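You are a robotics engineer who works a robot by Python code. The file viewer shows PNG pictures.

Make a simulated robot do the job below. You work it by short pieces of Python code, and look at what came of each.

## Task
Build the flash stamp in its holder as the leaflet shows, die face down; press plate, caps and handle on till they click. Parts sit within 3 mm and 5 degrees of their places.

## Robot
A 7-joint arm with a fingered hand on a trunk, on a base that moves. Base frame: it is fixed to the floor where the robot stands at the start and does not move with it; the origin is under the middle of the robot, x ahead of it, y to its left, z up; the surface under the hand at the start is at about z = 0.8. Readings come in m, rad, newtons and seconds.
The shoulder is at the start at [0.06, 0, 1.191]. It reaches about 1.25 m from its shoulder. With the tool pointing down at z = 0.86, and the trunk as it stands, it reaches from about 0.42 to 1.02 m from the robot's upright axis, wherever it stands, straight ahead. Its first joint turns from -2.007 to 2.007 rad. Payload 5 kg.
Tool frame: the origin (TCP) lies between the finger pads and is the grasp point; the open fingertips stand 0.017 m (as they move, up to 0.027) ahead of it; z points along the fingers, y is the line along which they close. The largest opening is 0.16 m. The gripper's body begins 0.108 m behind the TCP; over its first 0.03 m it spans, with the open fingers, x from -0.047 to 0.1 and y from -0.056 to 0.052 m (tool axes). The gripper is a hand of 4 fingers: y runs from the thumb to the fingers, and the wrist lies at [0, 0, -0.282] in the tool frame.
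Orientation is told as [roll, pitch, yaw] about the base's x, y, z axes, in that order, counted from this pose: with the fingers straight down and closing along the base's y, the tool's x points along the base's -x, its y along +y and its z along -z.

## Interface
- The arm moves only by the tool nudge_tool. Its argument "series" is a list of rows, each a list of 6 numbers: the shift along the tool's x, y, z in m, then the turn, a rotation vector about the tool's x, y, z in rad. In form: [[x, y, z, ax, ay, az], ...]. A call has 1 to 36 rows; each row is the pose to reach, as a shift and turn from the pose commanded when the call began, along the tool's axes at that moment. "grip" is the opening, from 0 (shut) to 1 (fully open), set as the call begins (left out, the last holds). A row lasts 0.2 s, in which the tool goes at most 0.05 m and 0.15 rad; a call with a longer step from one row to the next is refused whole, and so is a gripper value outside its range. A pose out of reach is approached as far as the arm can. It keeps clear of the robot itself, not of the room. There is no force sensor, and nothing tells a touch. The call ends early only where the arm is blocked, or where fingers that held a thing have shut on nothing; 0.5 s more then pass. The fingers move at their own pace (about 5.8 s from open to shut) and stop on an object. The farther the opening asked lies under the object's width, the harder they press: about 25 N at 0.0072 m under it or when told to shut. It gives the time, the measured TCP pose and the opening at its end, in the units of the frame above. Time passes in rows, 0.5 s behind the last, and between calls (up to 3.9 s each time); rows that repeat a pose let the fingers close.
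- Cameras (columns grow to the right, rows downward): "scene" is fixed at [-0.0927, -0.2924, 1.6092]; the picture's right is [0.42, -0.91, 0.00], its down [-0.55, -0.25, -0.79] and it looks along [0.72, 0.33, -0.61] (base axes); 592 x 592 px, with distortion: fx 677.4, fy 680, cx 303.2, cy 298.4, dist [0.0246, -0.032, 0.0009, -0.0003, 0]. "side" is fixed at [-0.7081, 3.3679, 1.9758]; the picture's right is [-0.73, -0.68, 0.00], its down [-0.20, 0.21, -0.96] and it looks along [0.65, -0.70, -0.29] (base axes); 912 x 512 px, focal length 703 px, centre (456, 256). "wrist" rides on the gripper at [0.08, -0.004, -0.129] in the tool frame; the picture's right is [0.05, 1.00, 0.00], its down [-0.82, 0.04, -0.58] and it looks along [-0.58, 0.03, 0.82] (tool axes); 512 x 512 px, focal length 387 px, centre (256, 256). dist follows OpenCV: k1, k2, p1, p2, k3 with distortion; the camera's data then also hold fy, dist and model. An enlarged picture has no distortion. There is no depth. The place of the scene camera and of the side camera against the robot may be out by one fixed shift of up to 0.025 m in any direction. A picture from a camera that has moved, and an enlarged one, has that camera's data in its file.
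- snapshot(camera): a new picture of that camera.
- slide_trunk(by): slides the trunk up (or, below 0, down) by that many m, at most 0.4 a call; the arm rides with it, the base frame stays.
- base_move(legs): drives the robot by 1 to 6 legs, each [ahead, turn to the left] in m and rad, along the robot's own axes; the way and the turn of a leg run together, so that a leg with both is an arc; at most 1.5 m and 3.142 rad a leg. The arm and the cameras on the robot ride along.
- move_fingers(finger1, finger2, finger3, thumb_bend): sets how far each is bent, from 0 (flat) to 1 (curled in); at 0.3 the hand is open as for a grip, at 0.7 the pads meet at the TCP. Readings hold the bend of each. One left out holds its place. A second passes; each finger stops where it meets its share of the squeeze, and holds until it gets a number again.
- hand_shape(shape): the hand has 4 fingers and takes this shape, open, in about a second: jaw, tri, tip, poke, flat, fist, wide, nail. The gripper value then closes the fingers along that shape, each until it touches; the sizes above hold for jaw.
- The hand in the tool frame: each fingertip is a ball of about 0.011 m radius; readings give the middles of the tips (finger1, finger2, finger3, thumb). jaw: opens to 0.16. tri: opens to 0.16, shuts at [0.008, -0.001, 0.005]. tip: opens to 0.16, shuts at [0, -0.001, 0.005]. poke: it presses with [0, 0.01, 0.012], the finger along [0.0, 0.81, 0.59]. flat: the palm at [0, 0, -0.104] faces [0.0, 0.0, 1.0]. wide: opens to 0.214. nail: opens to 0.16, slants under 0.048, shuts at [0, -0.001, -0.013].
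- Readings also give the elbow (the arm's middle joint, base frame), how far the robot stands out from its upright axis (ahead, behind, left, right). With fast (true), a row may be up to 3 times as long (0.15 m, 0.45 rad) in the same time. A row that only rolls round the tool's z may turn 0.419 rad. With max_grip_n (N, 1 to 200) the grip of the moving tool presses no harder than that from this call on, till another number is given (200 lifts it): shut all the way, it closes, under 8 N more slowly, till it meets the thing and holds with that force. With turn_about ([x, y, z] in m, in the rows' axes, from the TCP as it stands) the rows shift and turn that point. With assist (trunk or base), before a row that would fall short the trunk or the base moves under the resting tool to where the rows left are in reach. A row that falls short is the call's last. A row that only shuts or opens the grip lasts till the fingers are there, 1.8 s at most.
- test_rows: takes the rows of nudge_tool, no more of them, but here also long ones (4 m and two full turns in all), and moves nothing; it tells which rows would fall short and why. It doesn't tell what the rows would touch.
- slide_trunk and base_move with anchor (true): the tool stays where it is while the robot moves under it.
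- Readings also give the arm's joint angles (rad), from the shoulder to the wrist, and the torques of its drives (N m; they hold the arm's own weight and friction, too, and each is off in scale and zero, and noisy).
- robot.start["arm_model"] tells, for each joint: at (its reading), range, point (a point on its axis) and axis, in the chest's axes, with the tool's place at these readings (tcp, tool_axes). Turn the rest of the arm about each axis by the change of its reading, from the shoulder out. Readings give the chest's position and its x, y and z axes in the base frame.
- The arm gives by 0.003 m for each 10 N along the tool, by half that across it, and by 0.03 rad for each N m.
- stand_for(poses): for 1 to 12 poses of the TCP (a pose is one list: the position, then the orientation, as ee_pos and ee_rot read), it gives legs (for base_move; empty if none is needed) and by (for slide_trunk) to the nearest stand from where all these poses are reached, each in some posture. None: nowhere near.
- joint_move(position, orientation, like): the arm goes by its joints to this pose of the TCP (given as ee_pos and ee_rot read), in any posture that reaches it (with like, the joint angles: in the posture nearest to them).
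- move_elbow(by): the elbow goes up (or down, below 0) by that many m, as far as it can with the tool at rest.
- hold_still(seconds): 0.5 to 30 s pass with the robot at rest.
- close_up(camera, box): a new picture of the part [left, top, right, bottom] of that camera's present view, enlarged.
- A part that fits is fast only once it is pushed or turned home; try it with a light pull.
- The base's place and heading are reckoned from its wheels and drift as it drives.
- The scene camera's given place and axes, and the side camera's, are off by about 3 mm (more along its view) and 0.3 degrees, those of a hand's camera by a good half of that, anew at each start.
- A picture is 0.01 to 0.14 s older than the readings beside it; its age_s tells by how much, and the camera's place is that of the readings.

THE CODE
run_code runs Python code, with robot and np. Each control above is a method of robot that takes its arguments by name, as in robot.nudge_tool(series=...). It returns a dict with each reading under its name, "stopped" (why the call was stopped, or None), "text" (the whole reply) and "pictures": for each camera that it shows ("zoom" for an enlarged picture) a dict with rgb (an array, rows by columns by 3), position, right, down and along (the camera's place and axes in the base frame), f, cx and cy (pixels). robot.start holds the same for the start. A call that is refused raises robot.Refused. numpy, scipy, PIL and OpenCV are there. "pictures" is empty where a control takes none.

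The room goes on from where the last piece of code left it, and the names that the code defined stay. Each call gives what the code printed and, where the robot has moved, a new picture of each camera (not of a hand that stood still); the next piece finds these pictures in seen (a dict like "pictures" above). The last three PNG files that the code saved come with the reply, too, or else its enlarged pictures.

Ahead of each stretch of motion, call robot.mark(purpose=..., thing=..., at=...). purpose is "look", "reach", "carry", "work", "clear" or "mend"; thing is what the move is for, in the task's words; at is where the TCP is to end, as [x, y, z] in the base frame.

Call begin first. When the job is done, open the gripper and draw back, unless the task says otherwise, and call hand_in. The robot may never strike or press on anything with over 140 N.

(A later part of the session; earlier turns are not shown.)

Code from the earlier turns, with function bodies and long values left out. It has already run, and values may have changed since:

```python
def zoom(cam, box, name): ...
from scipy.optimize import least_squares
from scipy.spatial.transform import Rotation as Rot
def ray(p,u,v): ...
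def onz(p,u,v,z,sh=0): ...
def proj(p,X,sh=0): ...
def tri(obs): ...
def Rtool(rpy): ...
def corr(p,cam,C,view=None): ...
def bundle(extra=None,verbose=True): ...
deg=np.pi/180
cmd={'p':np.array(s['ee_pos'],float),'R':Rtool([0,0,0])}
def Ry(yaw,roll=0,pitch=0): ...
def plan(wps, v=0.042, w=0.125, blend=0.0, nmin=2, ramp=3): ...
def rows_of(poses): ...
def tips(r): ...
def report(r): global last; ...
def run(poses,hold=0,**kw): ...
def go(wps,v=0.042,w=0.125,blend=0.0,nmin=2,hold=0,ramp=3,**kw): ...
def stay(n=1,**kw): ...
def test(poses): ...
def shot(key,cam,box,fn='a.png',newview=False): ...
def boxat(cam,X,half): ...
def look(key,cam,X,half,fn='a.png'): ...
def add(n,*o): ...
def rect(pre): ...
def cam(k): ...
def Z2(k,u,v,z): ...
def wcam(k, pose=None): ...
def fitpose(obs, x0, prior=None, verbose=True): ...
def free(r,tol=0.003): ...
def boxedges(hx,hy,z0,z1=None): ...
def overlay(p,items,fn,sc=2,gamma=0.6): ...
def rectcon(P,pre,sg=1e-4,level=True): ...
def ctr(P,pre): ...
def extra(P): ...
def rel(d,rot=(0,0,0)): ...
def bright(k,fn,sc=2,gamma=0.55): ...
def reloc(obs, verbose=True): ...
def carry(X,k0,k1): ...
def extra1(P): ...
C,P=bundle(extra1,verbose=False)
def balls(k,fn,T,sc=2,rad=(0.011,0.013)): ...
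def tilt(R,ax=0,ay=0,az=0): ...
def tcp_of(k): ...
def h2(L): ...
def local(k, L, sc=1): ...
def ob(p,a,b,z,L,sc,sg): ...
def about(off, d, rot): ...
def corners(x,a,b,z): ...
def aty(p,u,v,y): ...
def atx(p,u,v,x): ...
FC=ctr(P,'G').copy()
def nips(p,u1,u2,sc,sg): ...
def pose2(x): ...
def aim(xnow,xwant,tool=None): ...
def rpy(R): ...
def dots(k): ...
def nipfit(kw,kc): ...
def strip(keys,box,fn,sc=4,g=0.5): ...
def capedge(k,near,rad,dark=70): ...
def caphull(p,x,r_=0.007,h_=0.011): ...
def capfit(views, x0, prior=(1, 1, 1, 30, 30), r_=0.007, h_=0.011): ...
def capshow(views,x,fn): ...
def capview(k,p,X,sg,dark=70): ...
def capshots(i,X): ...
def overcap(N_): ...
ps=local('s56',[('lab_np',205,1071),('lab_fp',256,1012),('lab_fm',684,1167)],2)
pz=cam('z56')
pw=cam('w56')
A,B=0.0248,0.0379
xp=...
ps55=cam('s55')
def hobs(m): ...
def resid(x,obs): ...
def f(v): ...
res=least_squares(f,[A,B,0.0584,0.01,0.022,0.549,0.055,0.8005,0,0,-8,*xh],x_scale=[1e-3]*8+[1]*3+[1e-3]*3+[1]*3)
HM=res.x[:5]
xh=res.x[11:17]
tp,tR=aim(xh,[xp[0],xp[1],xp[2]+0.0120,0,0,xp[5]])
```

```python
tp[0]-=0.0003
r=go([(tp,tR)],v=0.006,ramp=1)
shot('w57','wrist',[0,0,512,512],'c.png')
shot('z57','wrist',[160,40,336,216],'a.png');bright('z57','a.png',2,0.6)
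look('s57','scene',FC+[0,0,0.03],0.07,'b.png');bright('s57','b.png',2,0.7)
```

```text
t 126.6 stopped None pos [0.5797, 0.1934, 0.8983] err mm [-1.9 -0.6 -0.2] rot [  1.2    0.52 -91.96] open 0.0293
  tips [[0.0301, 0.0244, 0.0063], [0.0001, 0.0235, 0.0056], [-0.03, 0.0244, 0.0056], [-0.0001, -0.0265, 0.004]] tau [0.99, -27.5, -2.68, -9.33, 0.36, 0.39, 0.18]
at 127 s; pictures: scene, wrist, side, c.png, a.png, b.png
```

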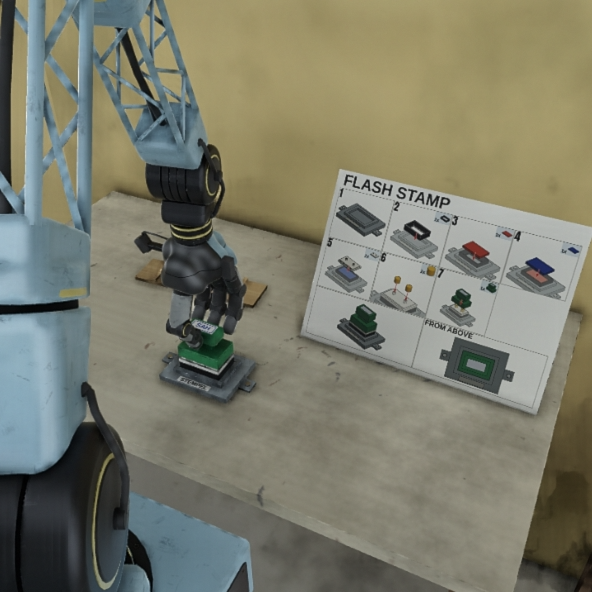

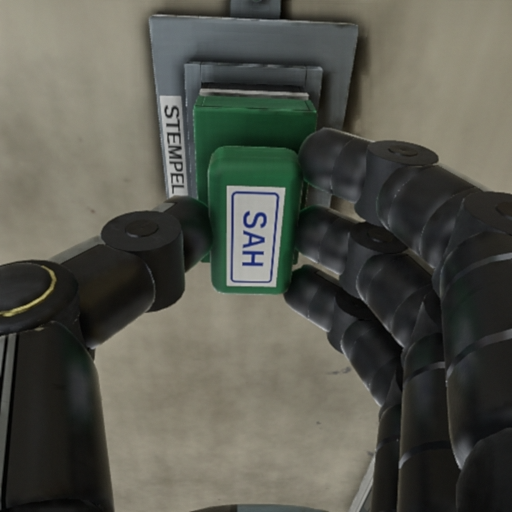

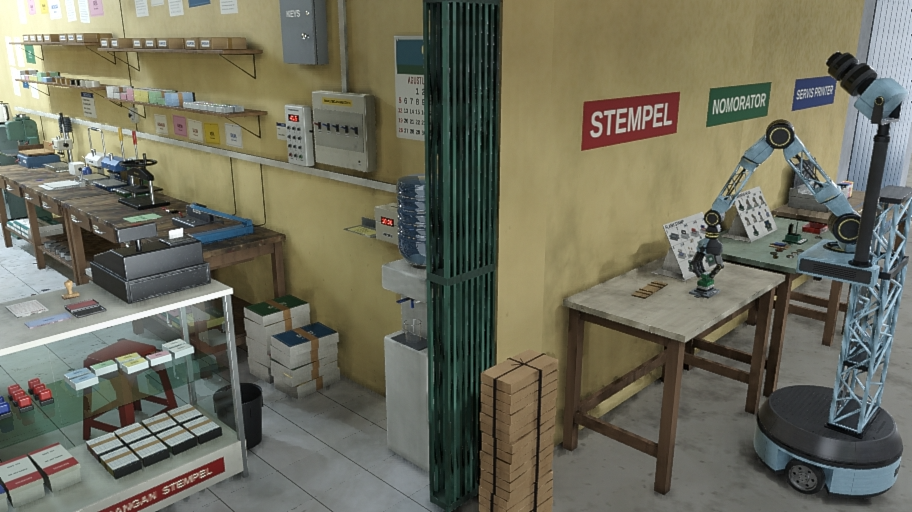

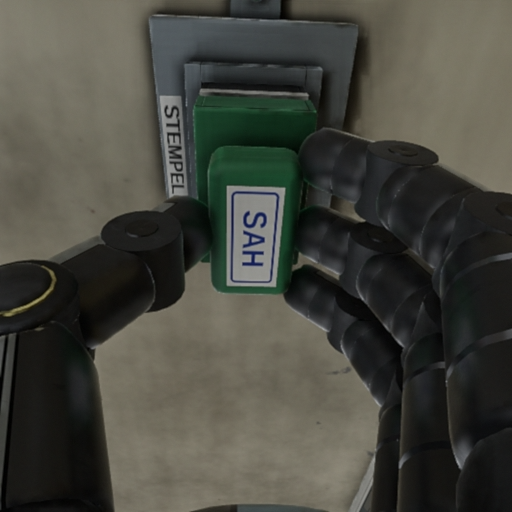

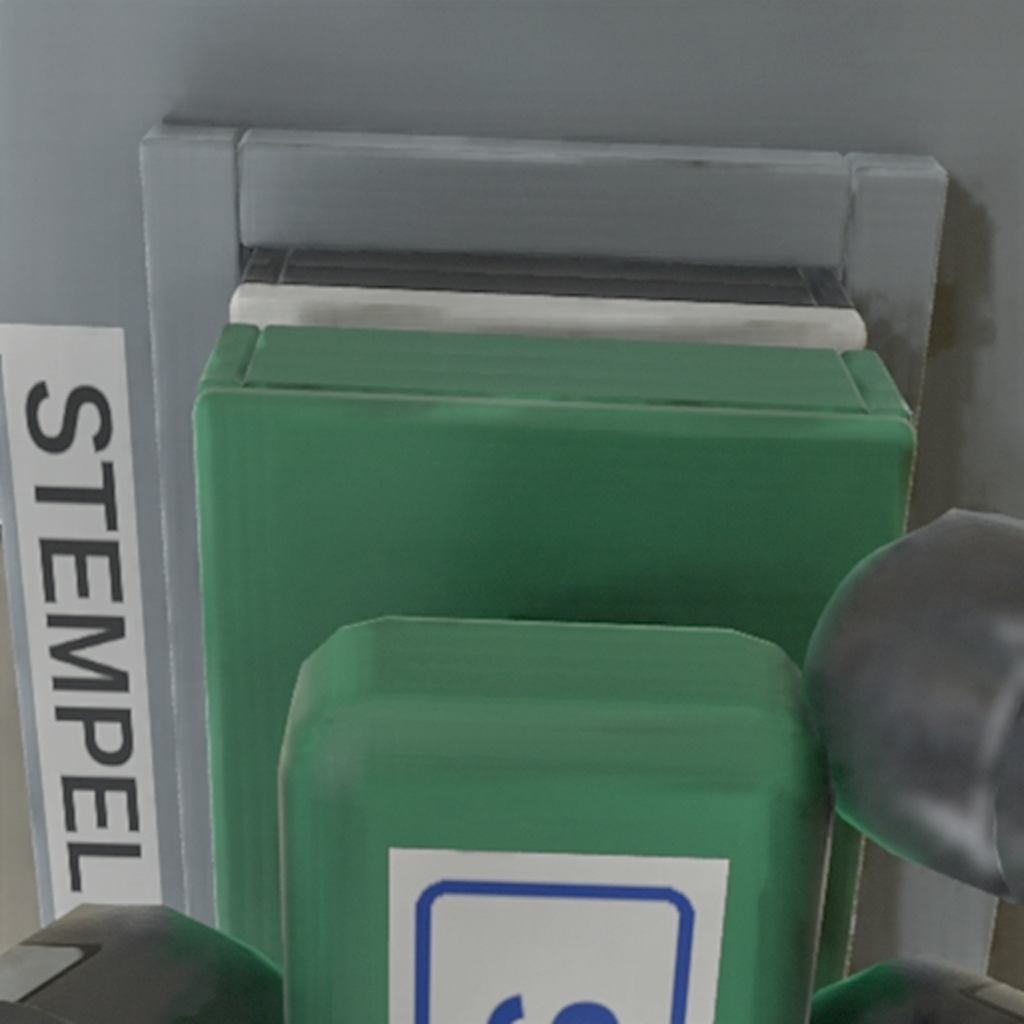

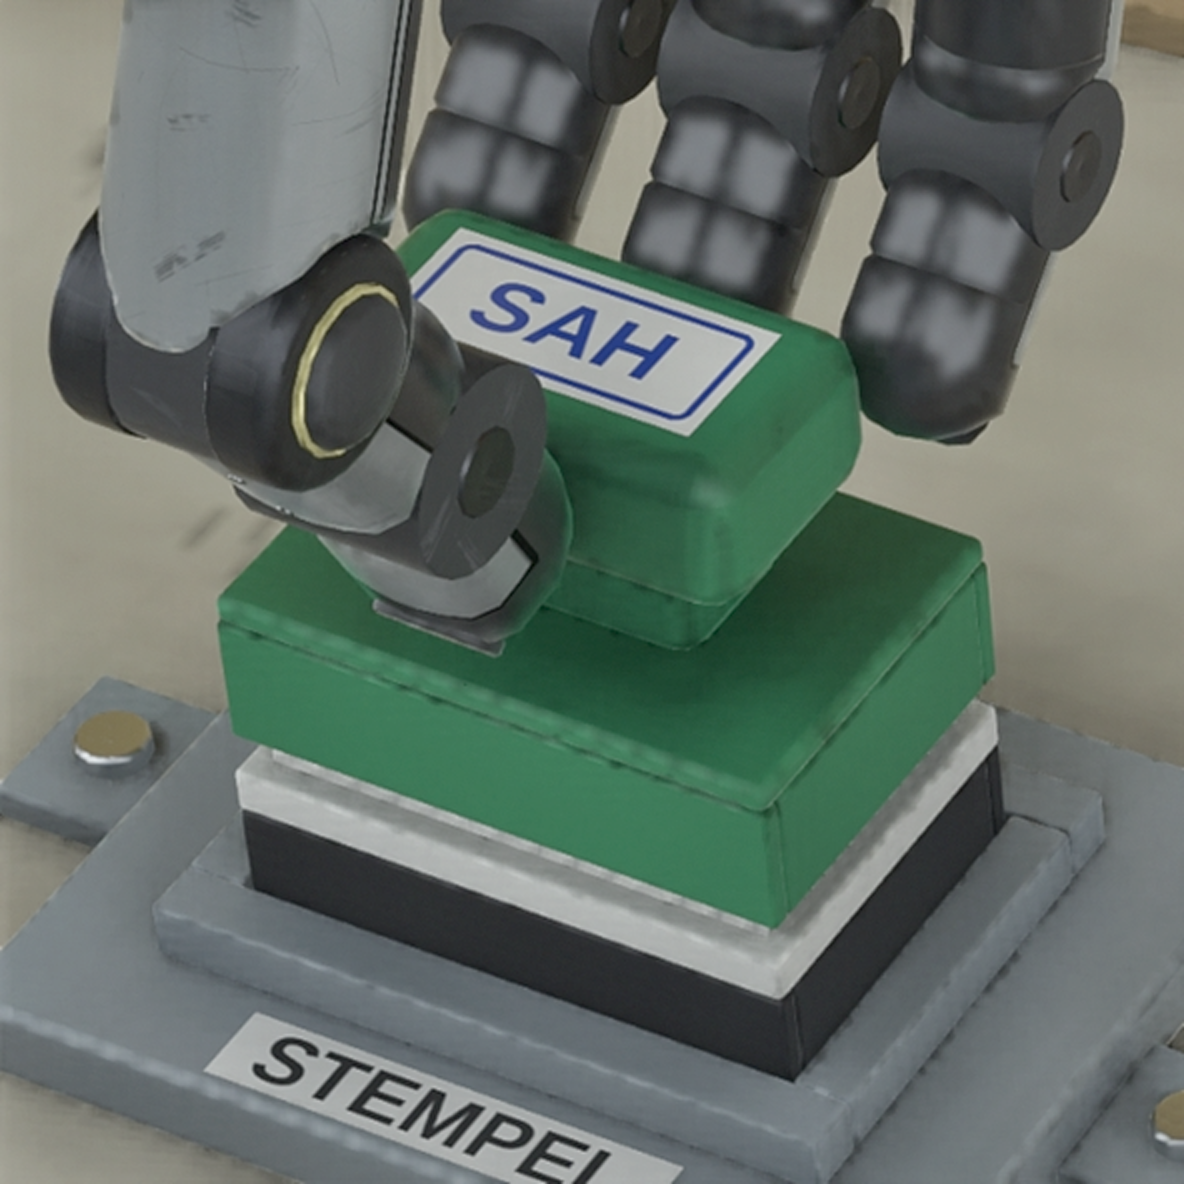

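```python
Rp=pose2(xp)[1]
P['pl_np']=xp[:3]+Rp@np.array([-A,B,0]);P['pl_fp']=xp[:3]+Rp@np.array([A,B,0])
reloc(h2([('z57','lab_fp',123,328),('z57','pl_np',238,282),('z57','pl_fp',858,309),('w57','lab_np',319,190)]))
ps=local('s57',[('lab_np',205,1071),('lab_fp',256,1012),('lab_fm',684,1167)],2)
pz=cam('z57');pw=cam('w57');a,b,h,la,lb=HM
xh=fitpose(ob(ps,a,b,0,[('np',233,735),('nm',775,929),('fm',994,677)],2,2e-4)+ob(pz,a,b,0,[('np',224,322),('fp',876,352)],2,1e-4)
 +ob(ps,la,lb,h,[('fp',460,228),('fm',781,334),('nm',688,436)],2,2e-4)+ob(pz,la,lb,h,[('np',389,848),('fp',729,859)],2,1e-4)+ob(pw,la,lb,h,[('fm',552,574),('nm',454,572)],2,1.5e-4),[0.5805,0.1966,0.845,0,0,-1.5])
print((xh-xp)*[1000,1000,1000,1,1,1])
```

```text
reloc [ 0.0009  0.     -0.0003 -0.0001 -0.0003  0.001 ] [-0.2 -0.4  0.4  0.2 -0.2 -0.6  0.1  1. ]
s57 px off [[0.5, 0.3], [-0.0, -0.1], [-0.2, -0.5]]
pose [ 0.58    0.196   0.8438  0.118   0.0591 -1.575 ] sd [0.0001 0.0001 0.0001 0.0828 0.0853 0.0867] res [-0.2  0.5 -0.6  1.3 -0.2 -1.9  0.1  0.9 -0.4 -0.5  0.1 -0.7  0.2  0.3
  0.2 -0.2  0.7  0.1  0.5  0.2 -0.7 -0.4 -0.9 -0.5]
[-0.2007 -0.3571 11.4898  0.1425  0.0507 -0.209 ]
at 127 s; pictures: none, as the robot has not moved
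```

```python
r=go([rel([0.15,0.3,-5.8],(-0.05,0,0.15))],v=0.003,ramp=1)
shot('z58','wrist',[160,40,336,216],'a.png');bright('z58','a.png',2,0.6)
look('s58','scene',FC+[0,0,0.03],0.07,'b.png');bright('s58','b.png',2,0.7)
```

```text
t 127.5 stopped None pos [0.5804, 0.1945, 0.8932] err mm [-1.4  0.2  0.5] rot [  1.2    0.52 -91.96] open 0.0293
  tips [[0.0301, 0.0244, 0.0063], [0.0001, 0.0235, 0.0056], [-0.0293, 0.0245, 0.0062], [-0.0001, -0.0265, 0.004]] tau [1.28, -26.72, -2.95, -9.16, 0.31, 0.35, 0.17]
at 127 s; pictures: scene, wrist, side, a.png, b.png
```

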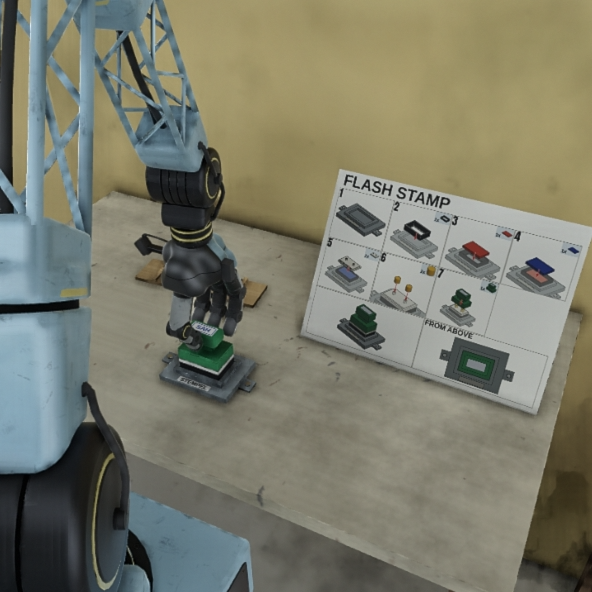

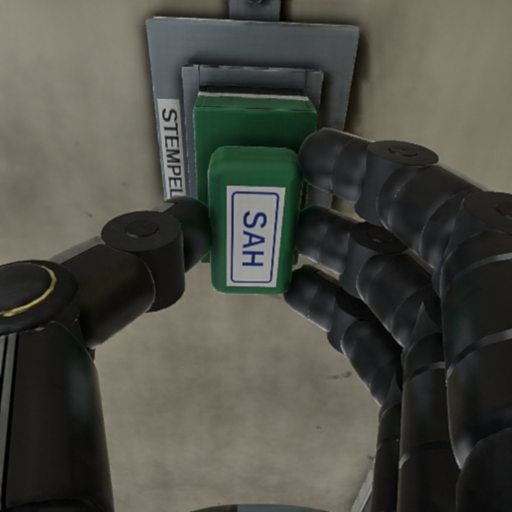

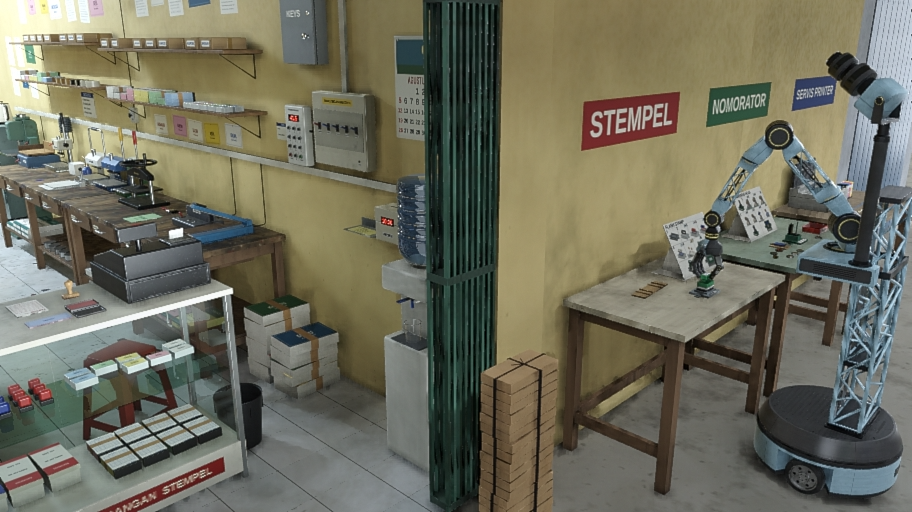

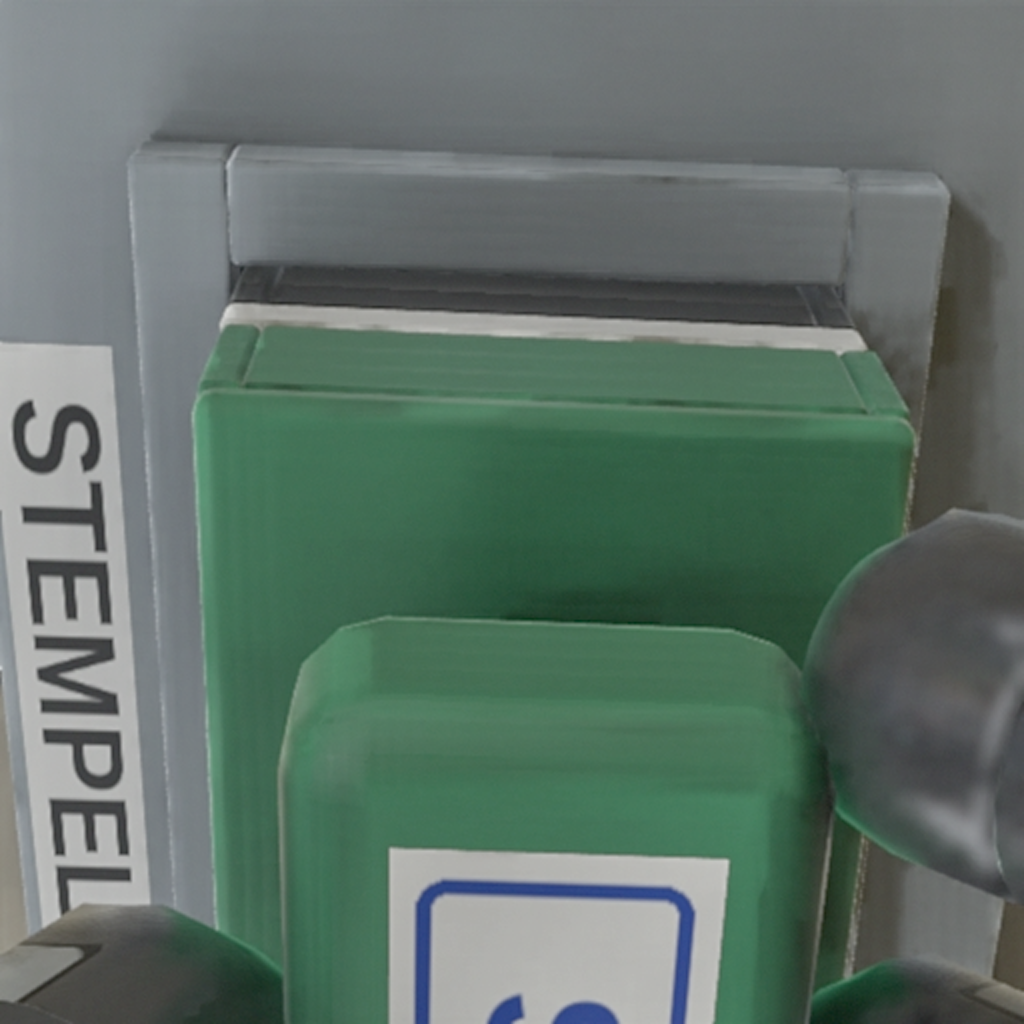

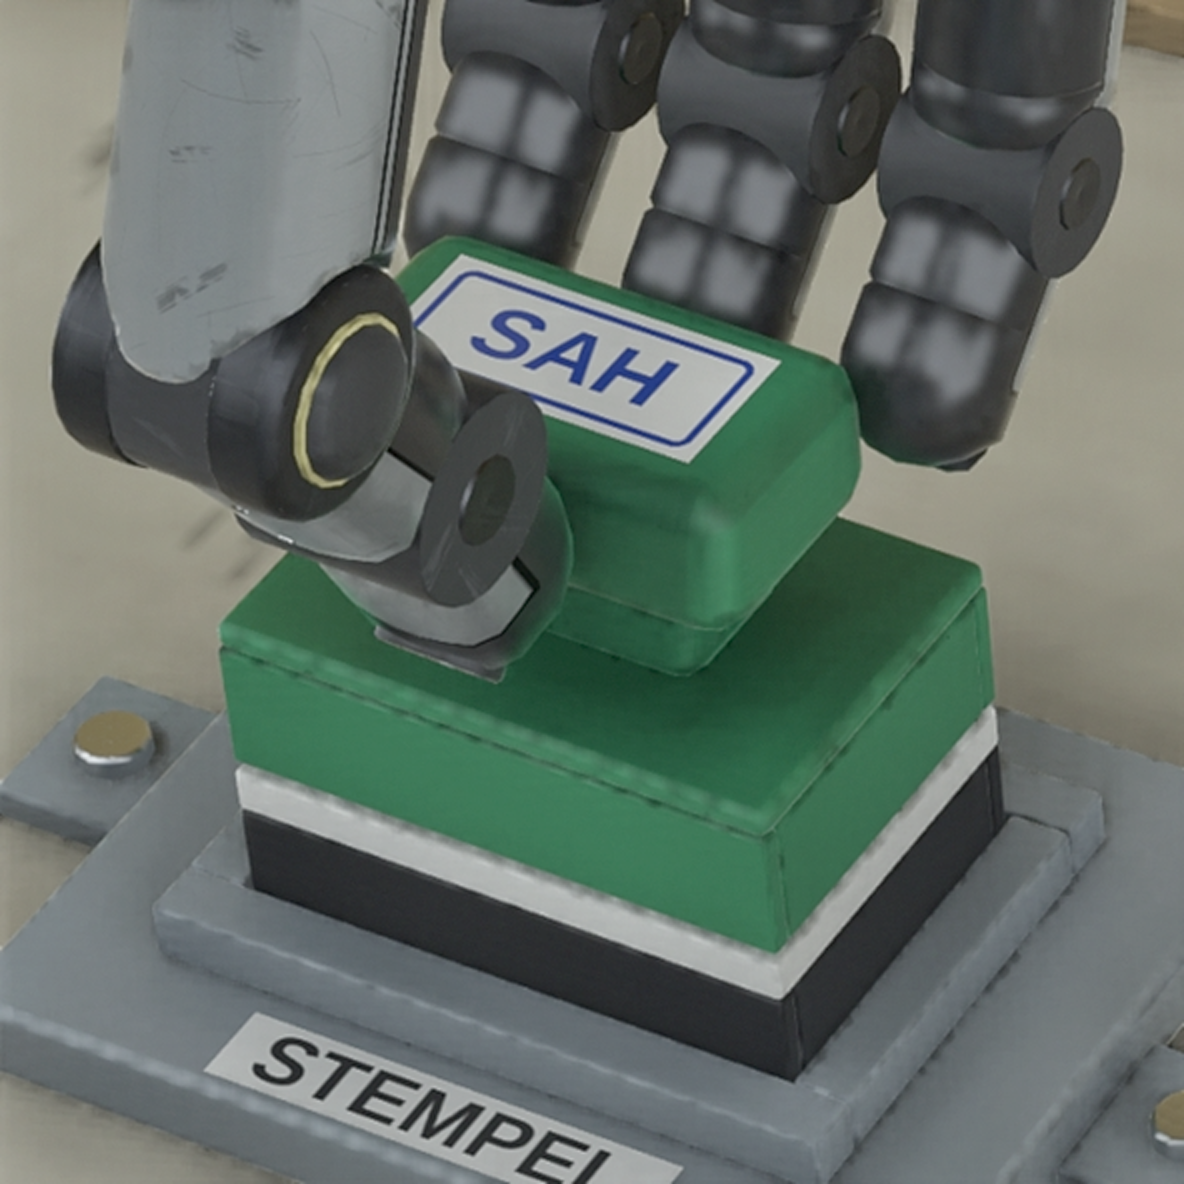

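```python
pS=cmd['p'].copy()
robot.mark(purpose='work',thing='handle',at=(pS+[0,0,-0.0015]).tolist())
r=go([rel([0,0,-9.5])],v=0.003,ramp=1,hold=1)
shot('z59','wrist',[160,40,336,216],'a.png');bright('z59','a.png',2,0.6)
look('s59','scene',FC+[0,0,0.03],0.07,'b.png');bright('s59','b.png',2,0.7)
```

```text
t 128.6 stopped None pos [0.5816, 0.1951, 0.8911] err mm [-0.2  0.8  7.9] rot [  1.49   0.57 -92.07] open 0.03
  tips [[0.0301, 0.0244, 0.0063], [0.0001, 0.0235, 0.0056], [-0.0302, 0.024, 0.0058], [0.0004, -0.0266, 0.0033]] tau [1.22, -17.23, -1.79, -5.97, 0.33, 0.14, 0.18]
at 129 s; pictures: scene, wrist, side, a.png, b.png
```

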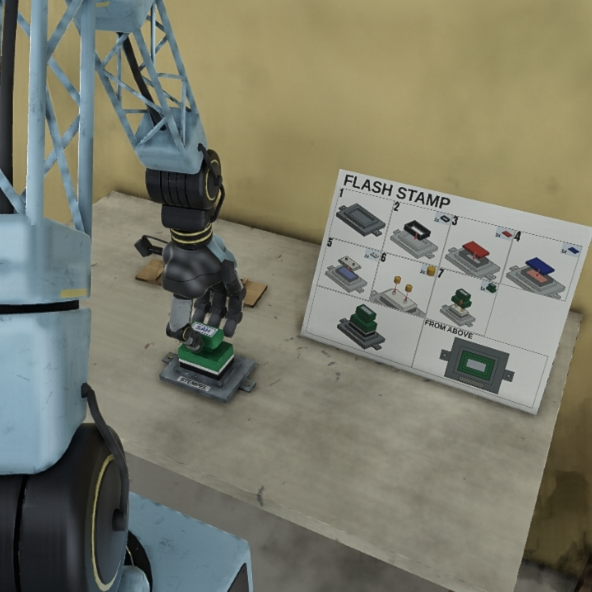

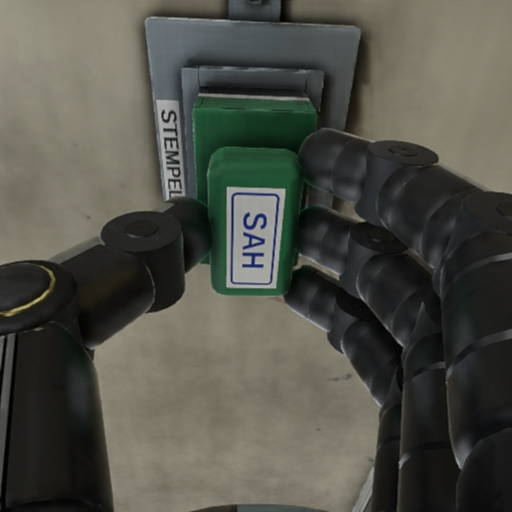

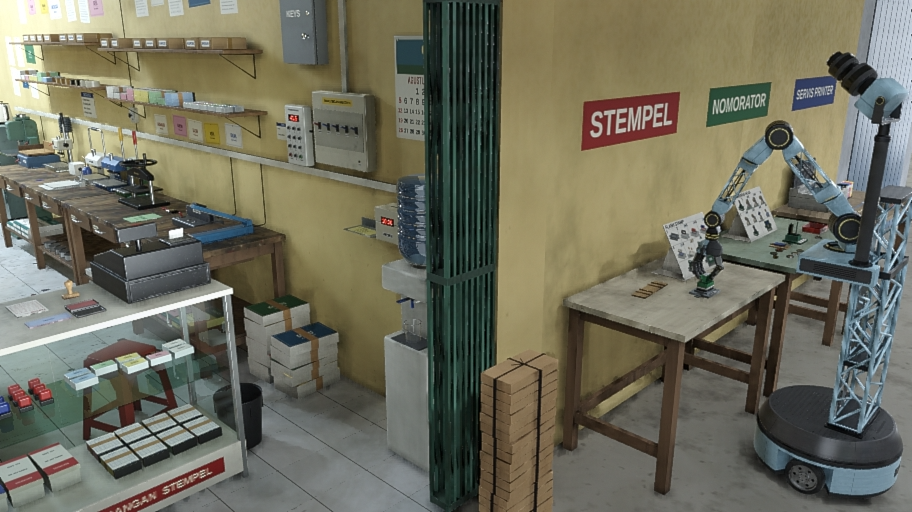

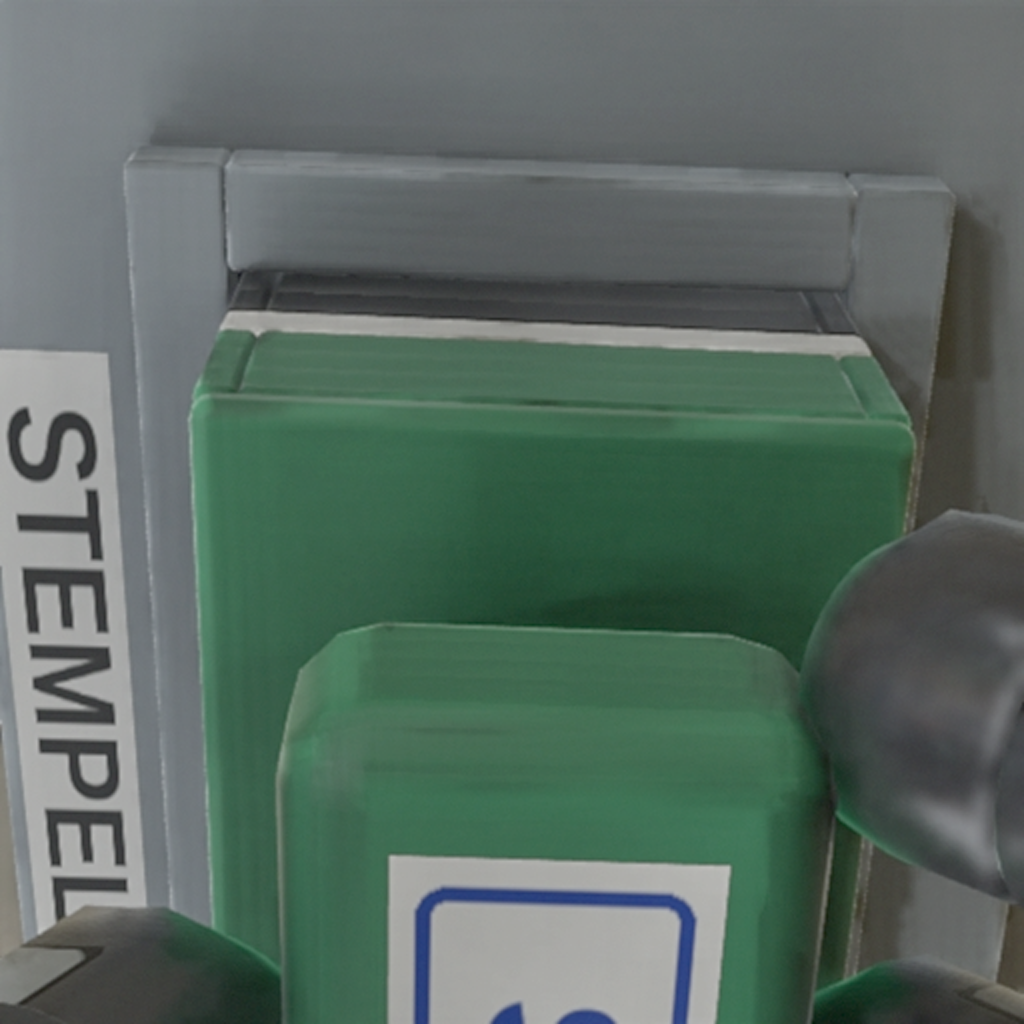

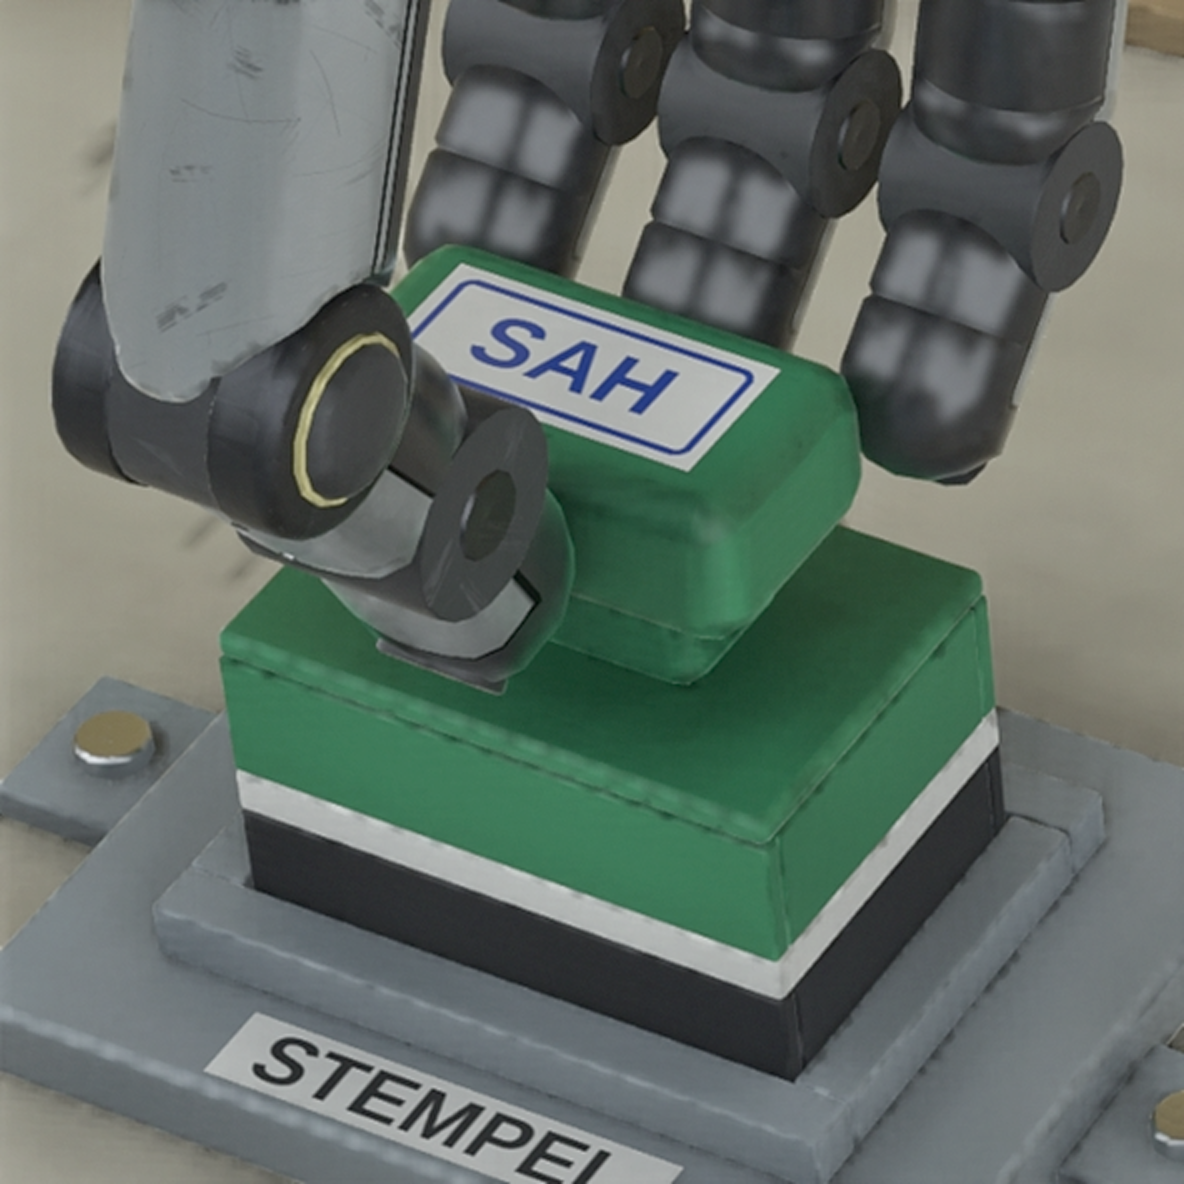

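```python
robot.mark(purpose='work',thing='handle',at=(pS+[0,0,0.0025]).tolist())
r=go([(pS+[0,0,0.0025],None)],v=0.004,ramp=1)
shot('z60','wrist',[160,40,336,216],'a.png');bright('z60','a.png',2,0.6)
look('s60','scene',FC+[0,0,0.03],0.07,'b.png');bright('s60','b.png',2,0.7)
```

```text
t 129.8 stopped None pos [0.5804, 0.1948, 0.8938] err mm [-1.4  0.5 -1.4] rot [  1.26   0.52 -91.96] open 0.0298
  tips [[0.0301, 0.0244, 0.0063], [0.0001, 0.0235, 0.0056], [-0.0302, 0.024, 0.0058], [0.0004, -0.0266, 0.0033]] tau [2.47, -27.25, -2.36, -9.58, 0.31, 0.39, 0.16]
at 130 s; pictures: scene, wrist, side, a.png, b.png
```

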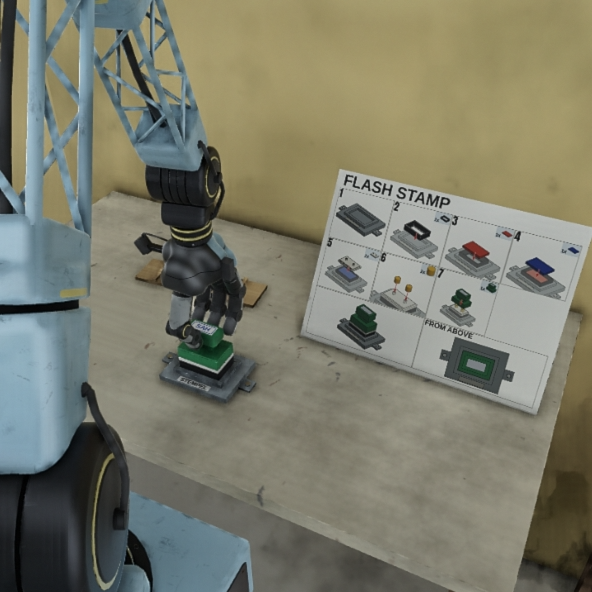

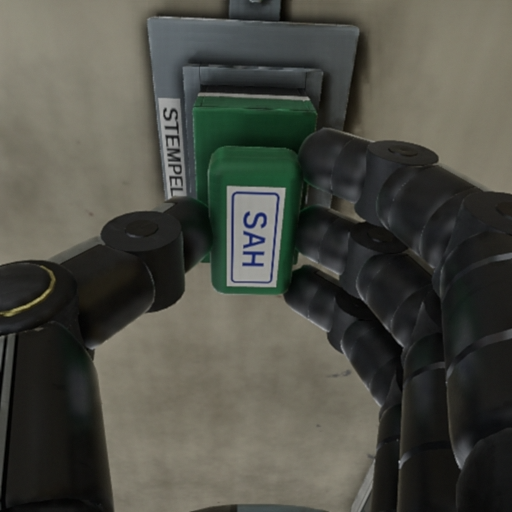

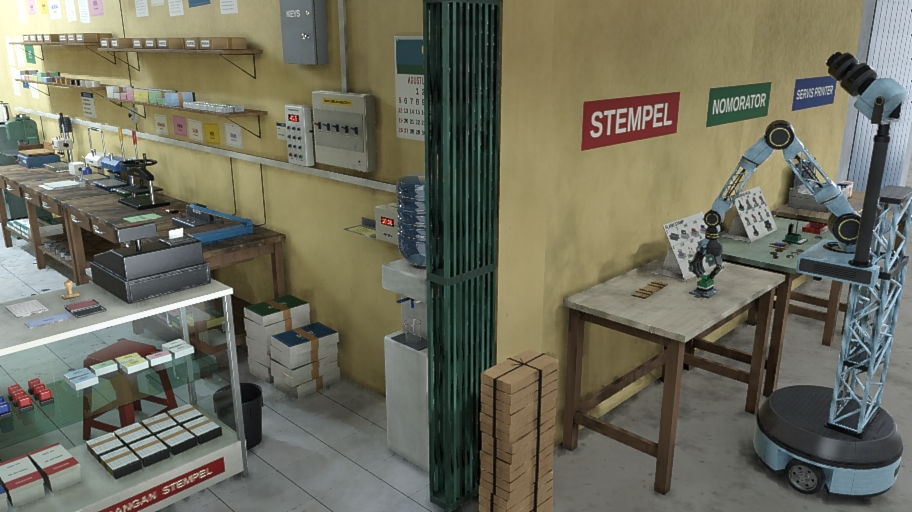

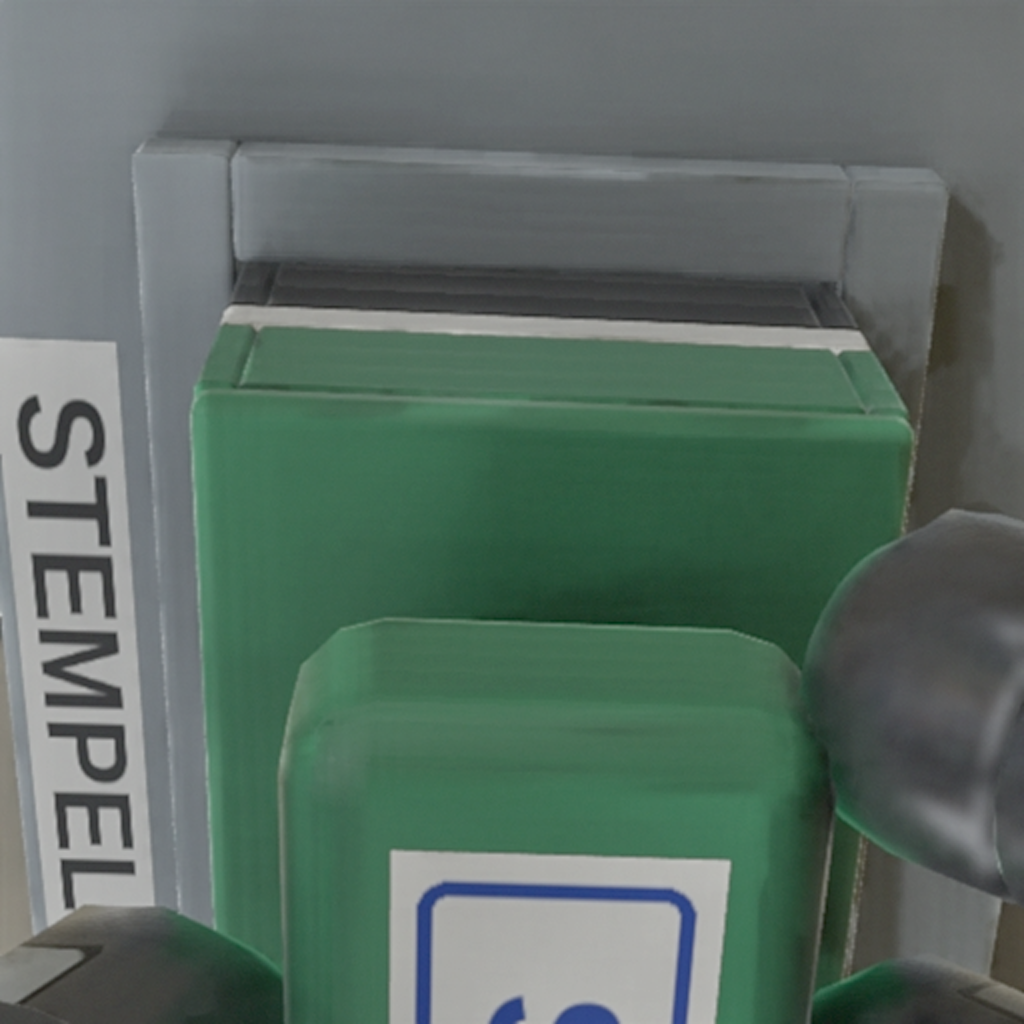

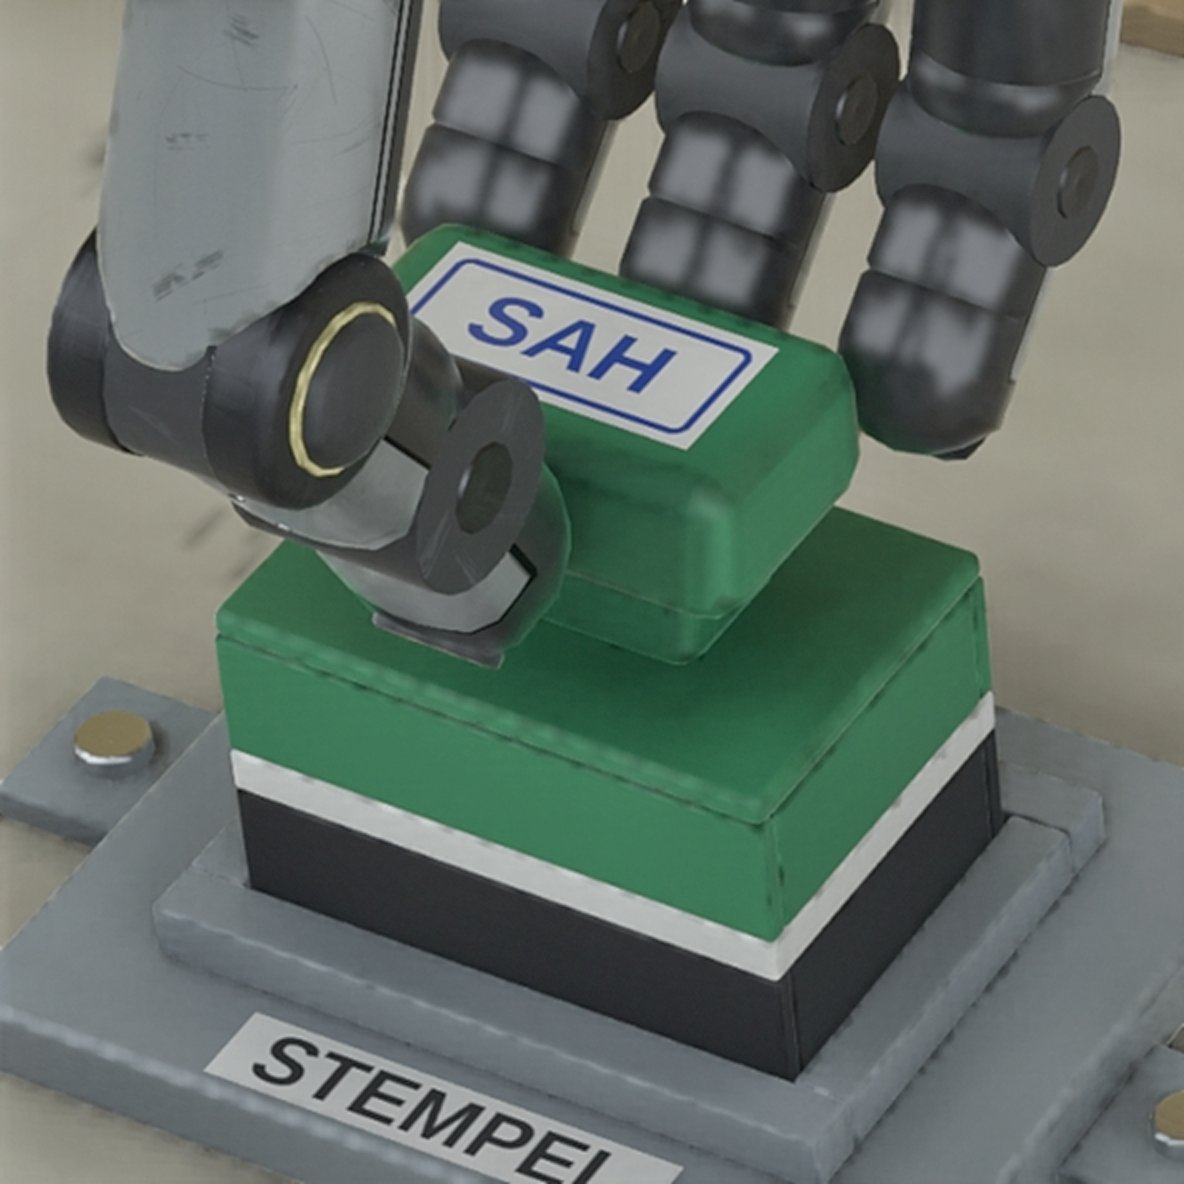

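```python
pD=pS+[0,0,-0.0017]
robot.mark(purpose='carry',thing='flash stamp',at=pD.tolist())
r=go([(pD,None)],v=0.003,ramp=1)
look('s61','scene',FC+[0,0,0.03],0.07,'b.png')
up=pD+[-0.02,0,0.13]
robot.mark(purpose='clear',thing='handle',at=up.tolist())
r=stay(1,grip=0.38)
if r['opening']>0.045:
    r=go([(pD+[0,0,0.05],None),(up,None)],v=0.035,blend=0.01)
shot('w62','wrist',[0,0,512,512],'a.png');bright('w62','a.png',2,0.7)
look('s62','scene',FC+[0,0,0.03],0.07,'b.png');bright('s62','b.png',2,0.7)
```

```text
t 130.5 stopped None pos [0.5814, 0.1954, 0.8917] err mm [-0.4  1.1  0.7] rot [  1.32   0.46 -92.02] open 0.0298
  tips [[0.0301, 0.0244, 0.0063], [0.0001, 0.0235, 0.0056], [-0.0302, 0.024, 0.0058], [0.0004, -0.0266, 0.0033]] tau [1.31, -26.06, -2.86, -8.24, 0.29, 0.49, 0.17]
t 132.0 stopped None pos [0.5814, 0.1945, 0.8914] err mm [-0.4  0.2  0.4] rot [  1.26   0.52 -92.07] open 0.0606
  tips [[0.0296, 0.0398, 0.0075], [-0.0004, 0.04, 0.0072], [-0.0297, 0.0408, 0.0065], [-0.0004, -0.0427, 0.0048]] tau [1.75, -27.55, -2.53, -8.83, 0.3, 0.47, 0.16]
t 133.6 stopped None pos [0.5609, 0.1919, 1.0212] err mm [-0.9 -2.4  0.2] rot [  1.26   0.69 -91.96] open 0.0608
  tips [[0.0305, 0.0414, 0.007], [-0.0004, 0.04, 0.0072], [-0.0297, 0.0408, 0.0065], [-0.0004, -0.0427, 0.0048]] tau [1.91, -21.31, -2.45, -12.34, 0.32, 0.45, 0.09]
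at 134 s; pictures: scene, wrist, side, a.png, b.png
```

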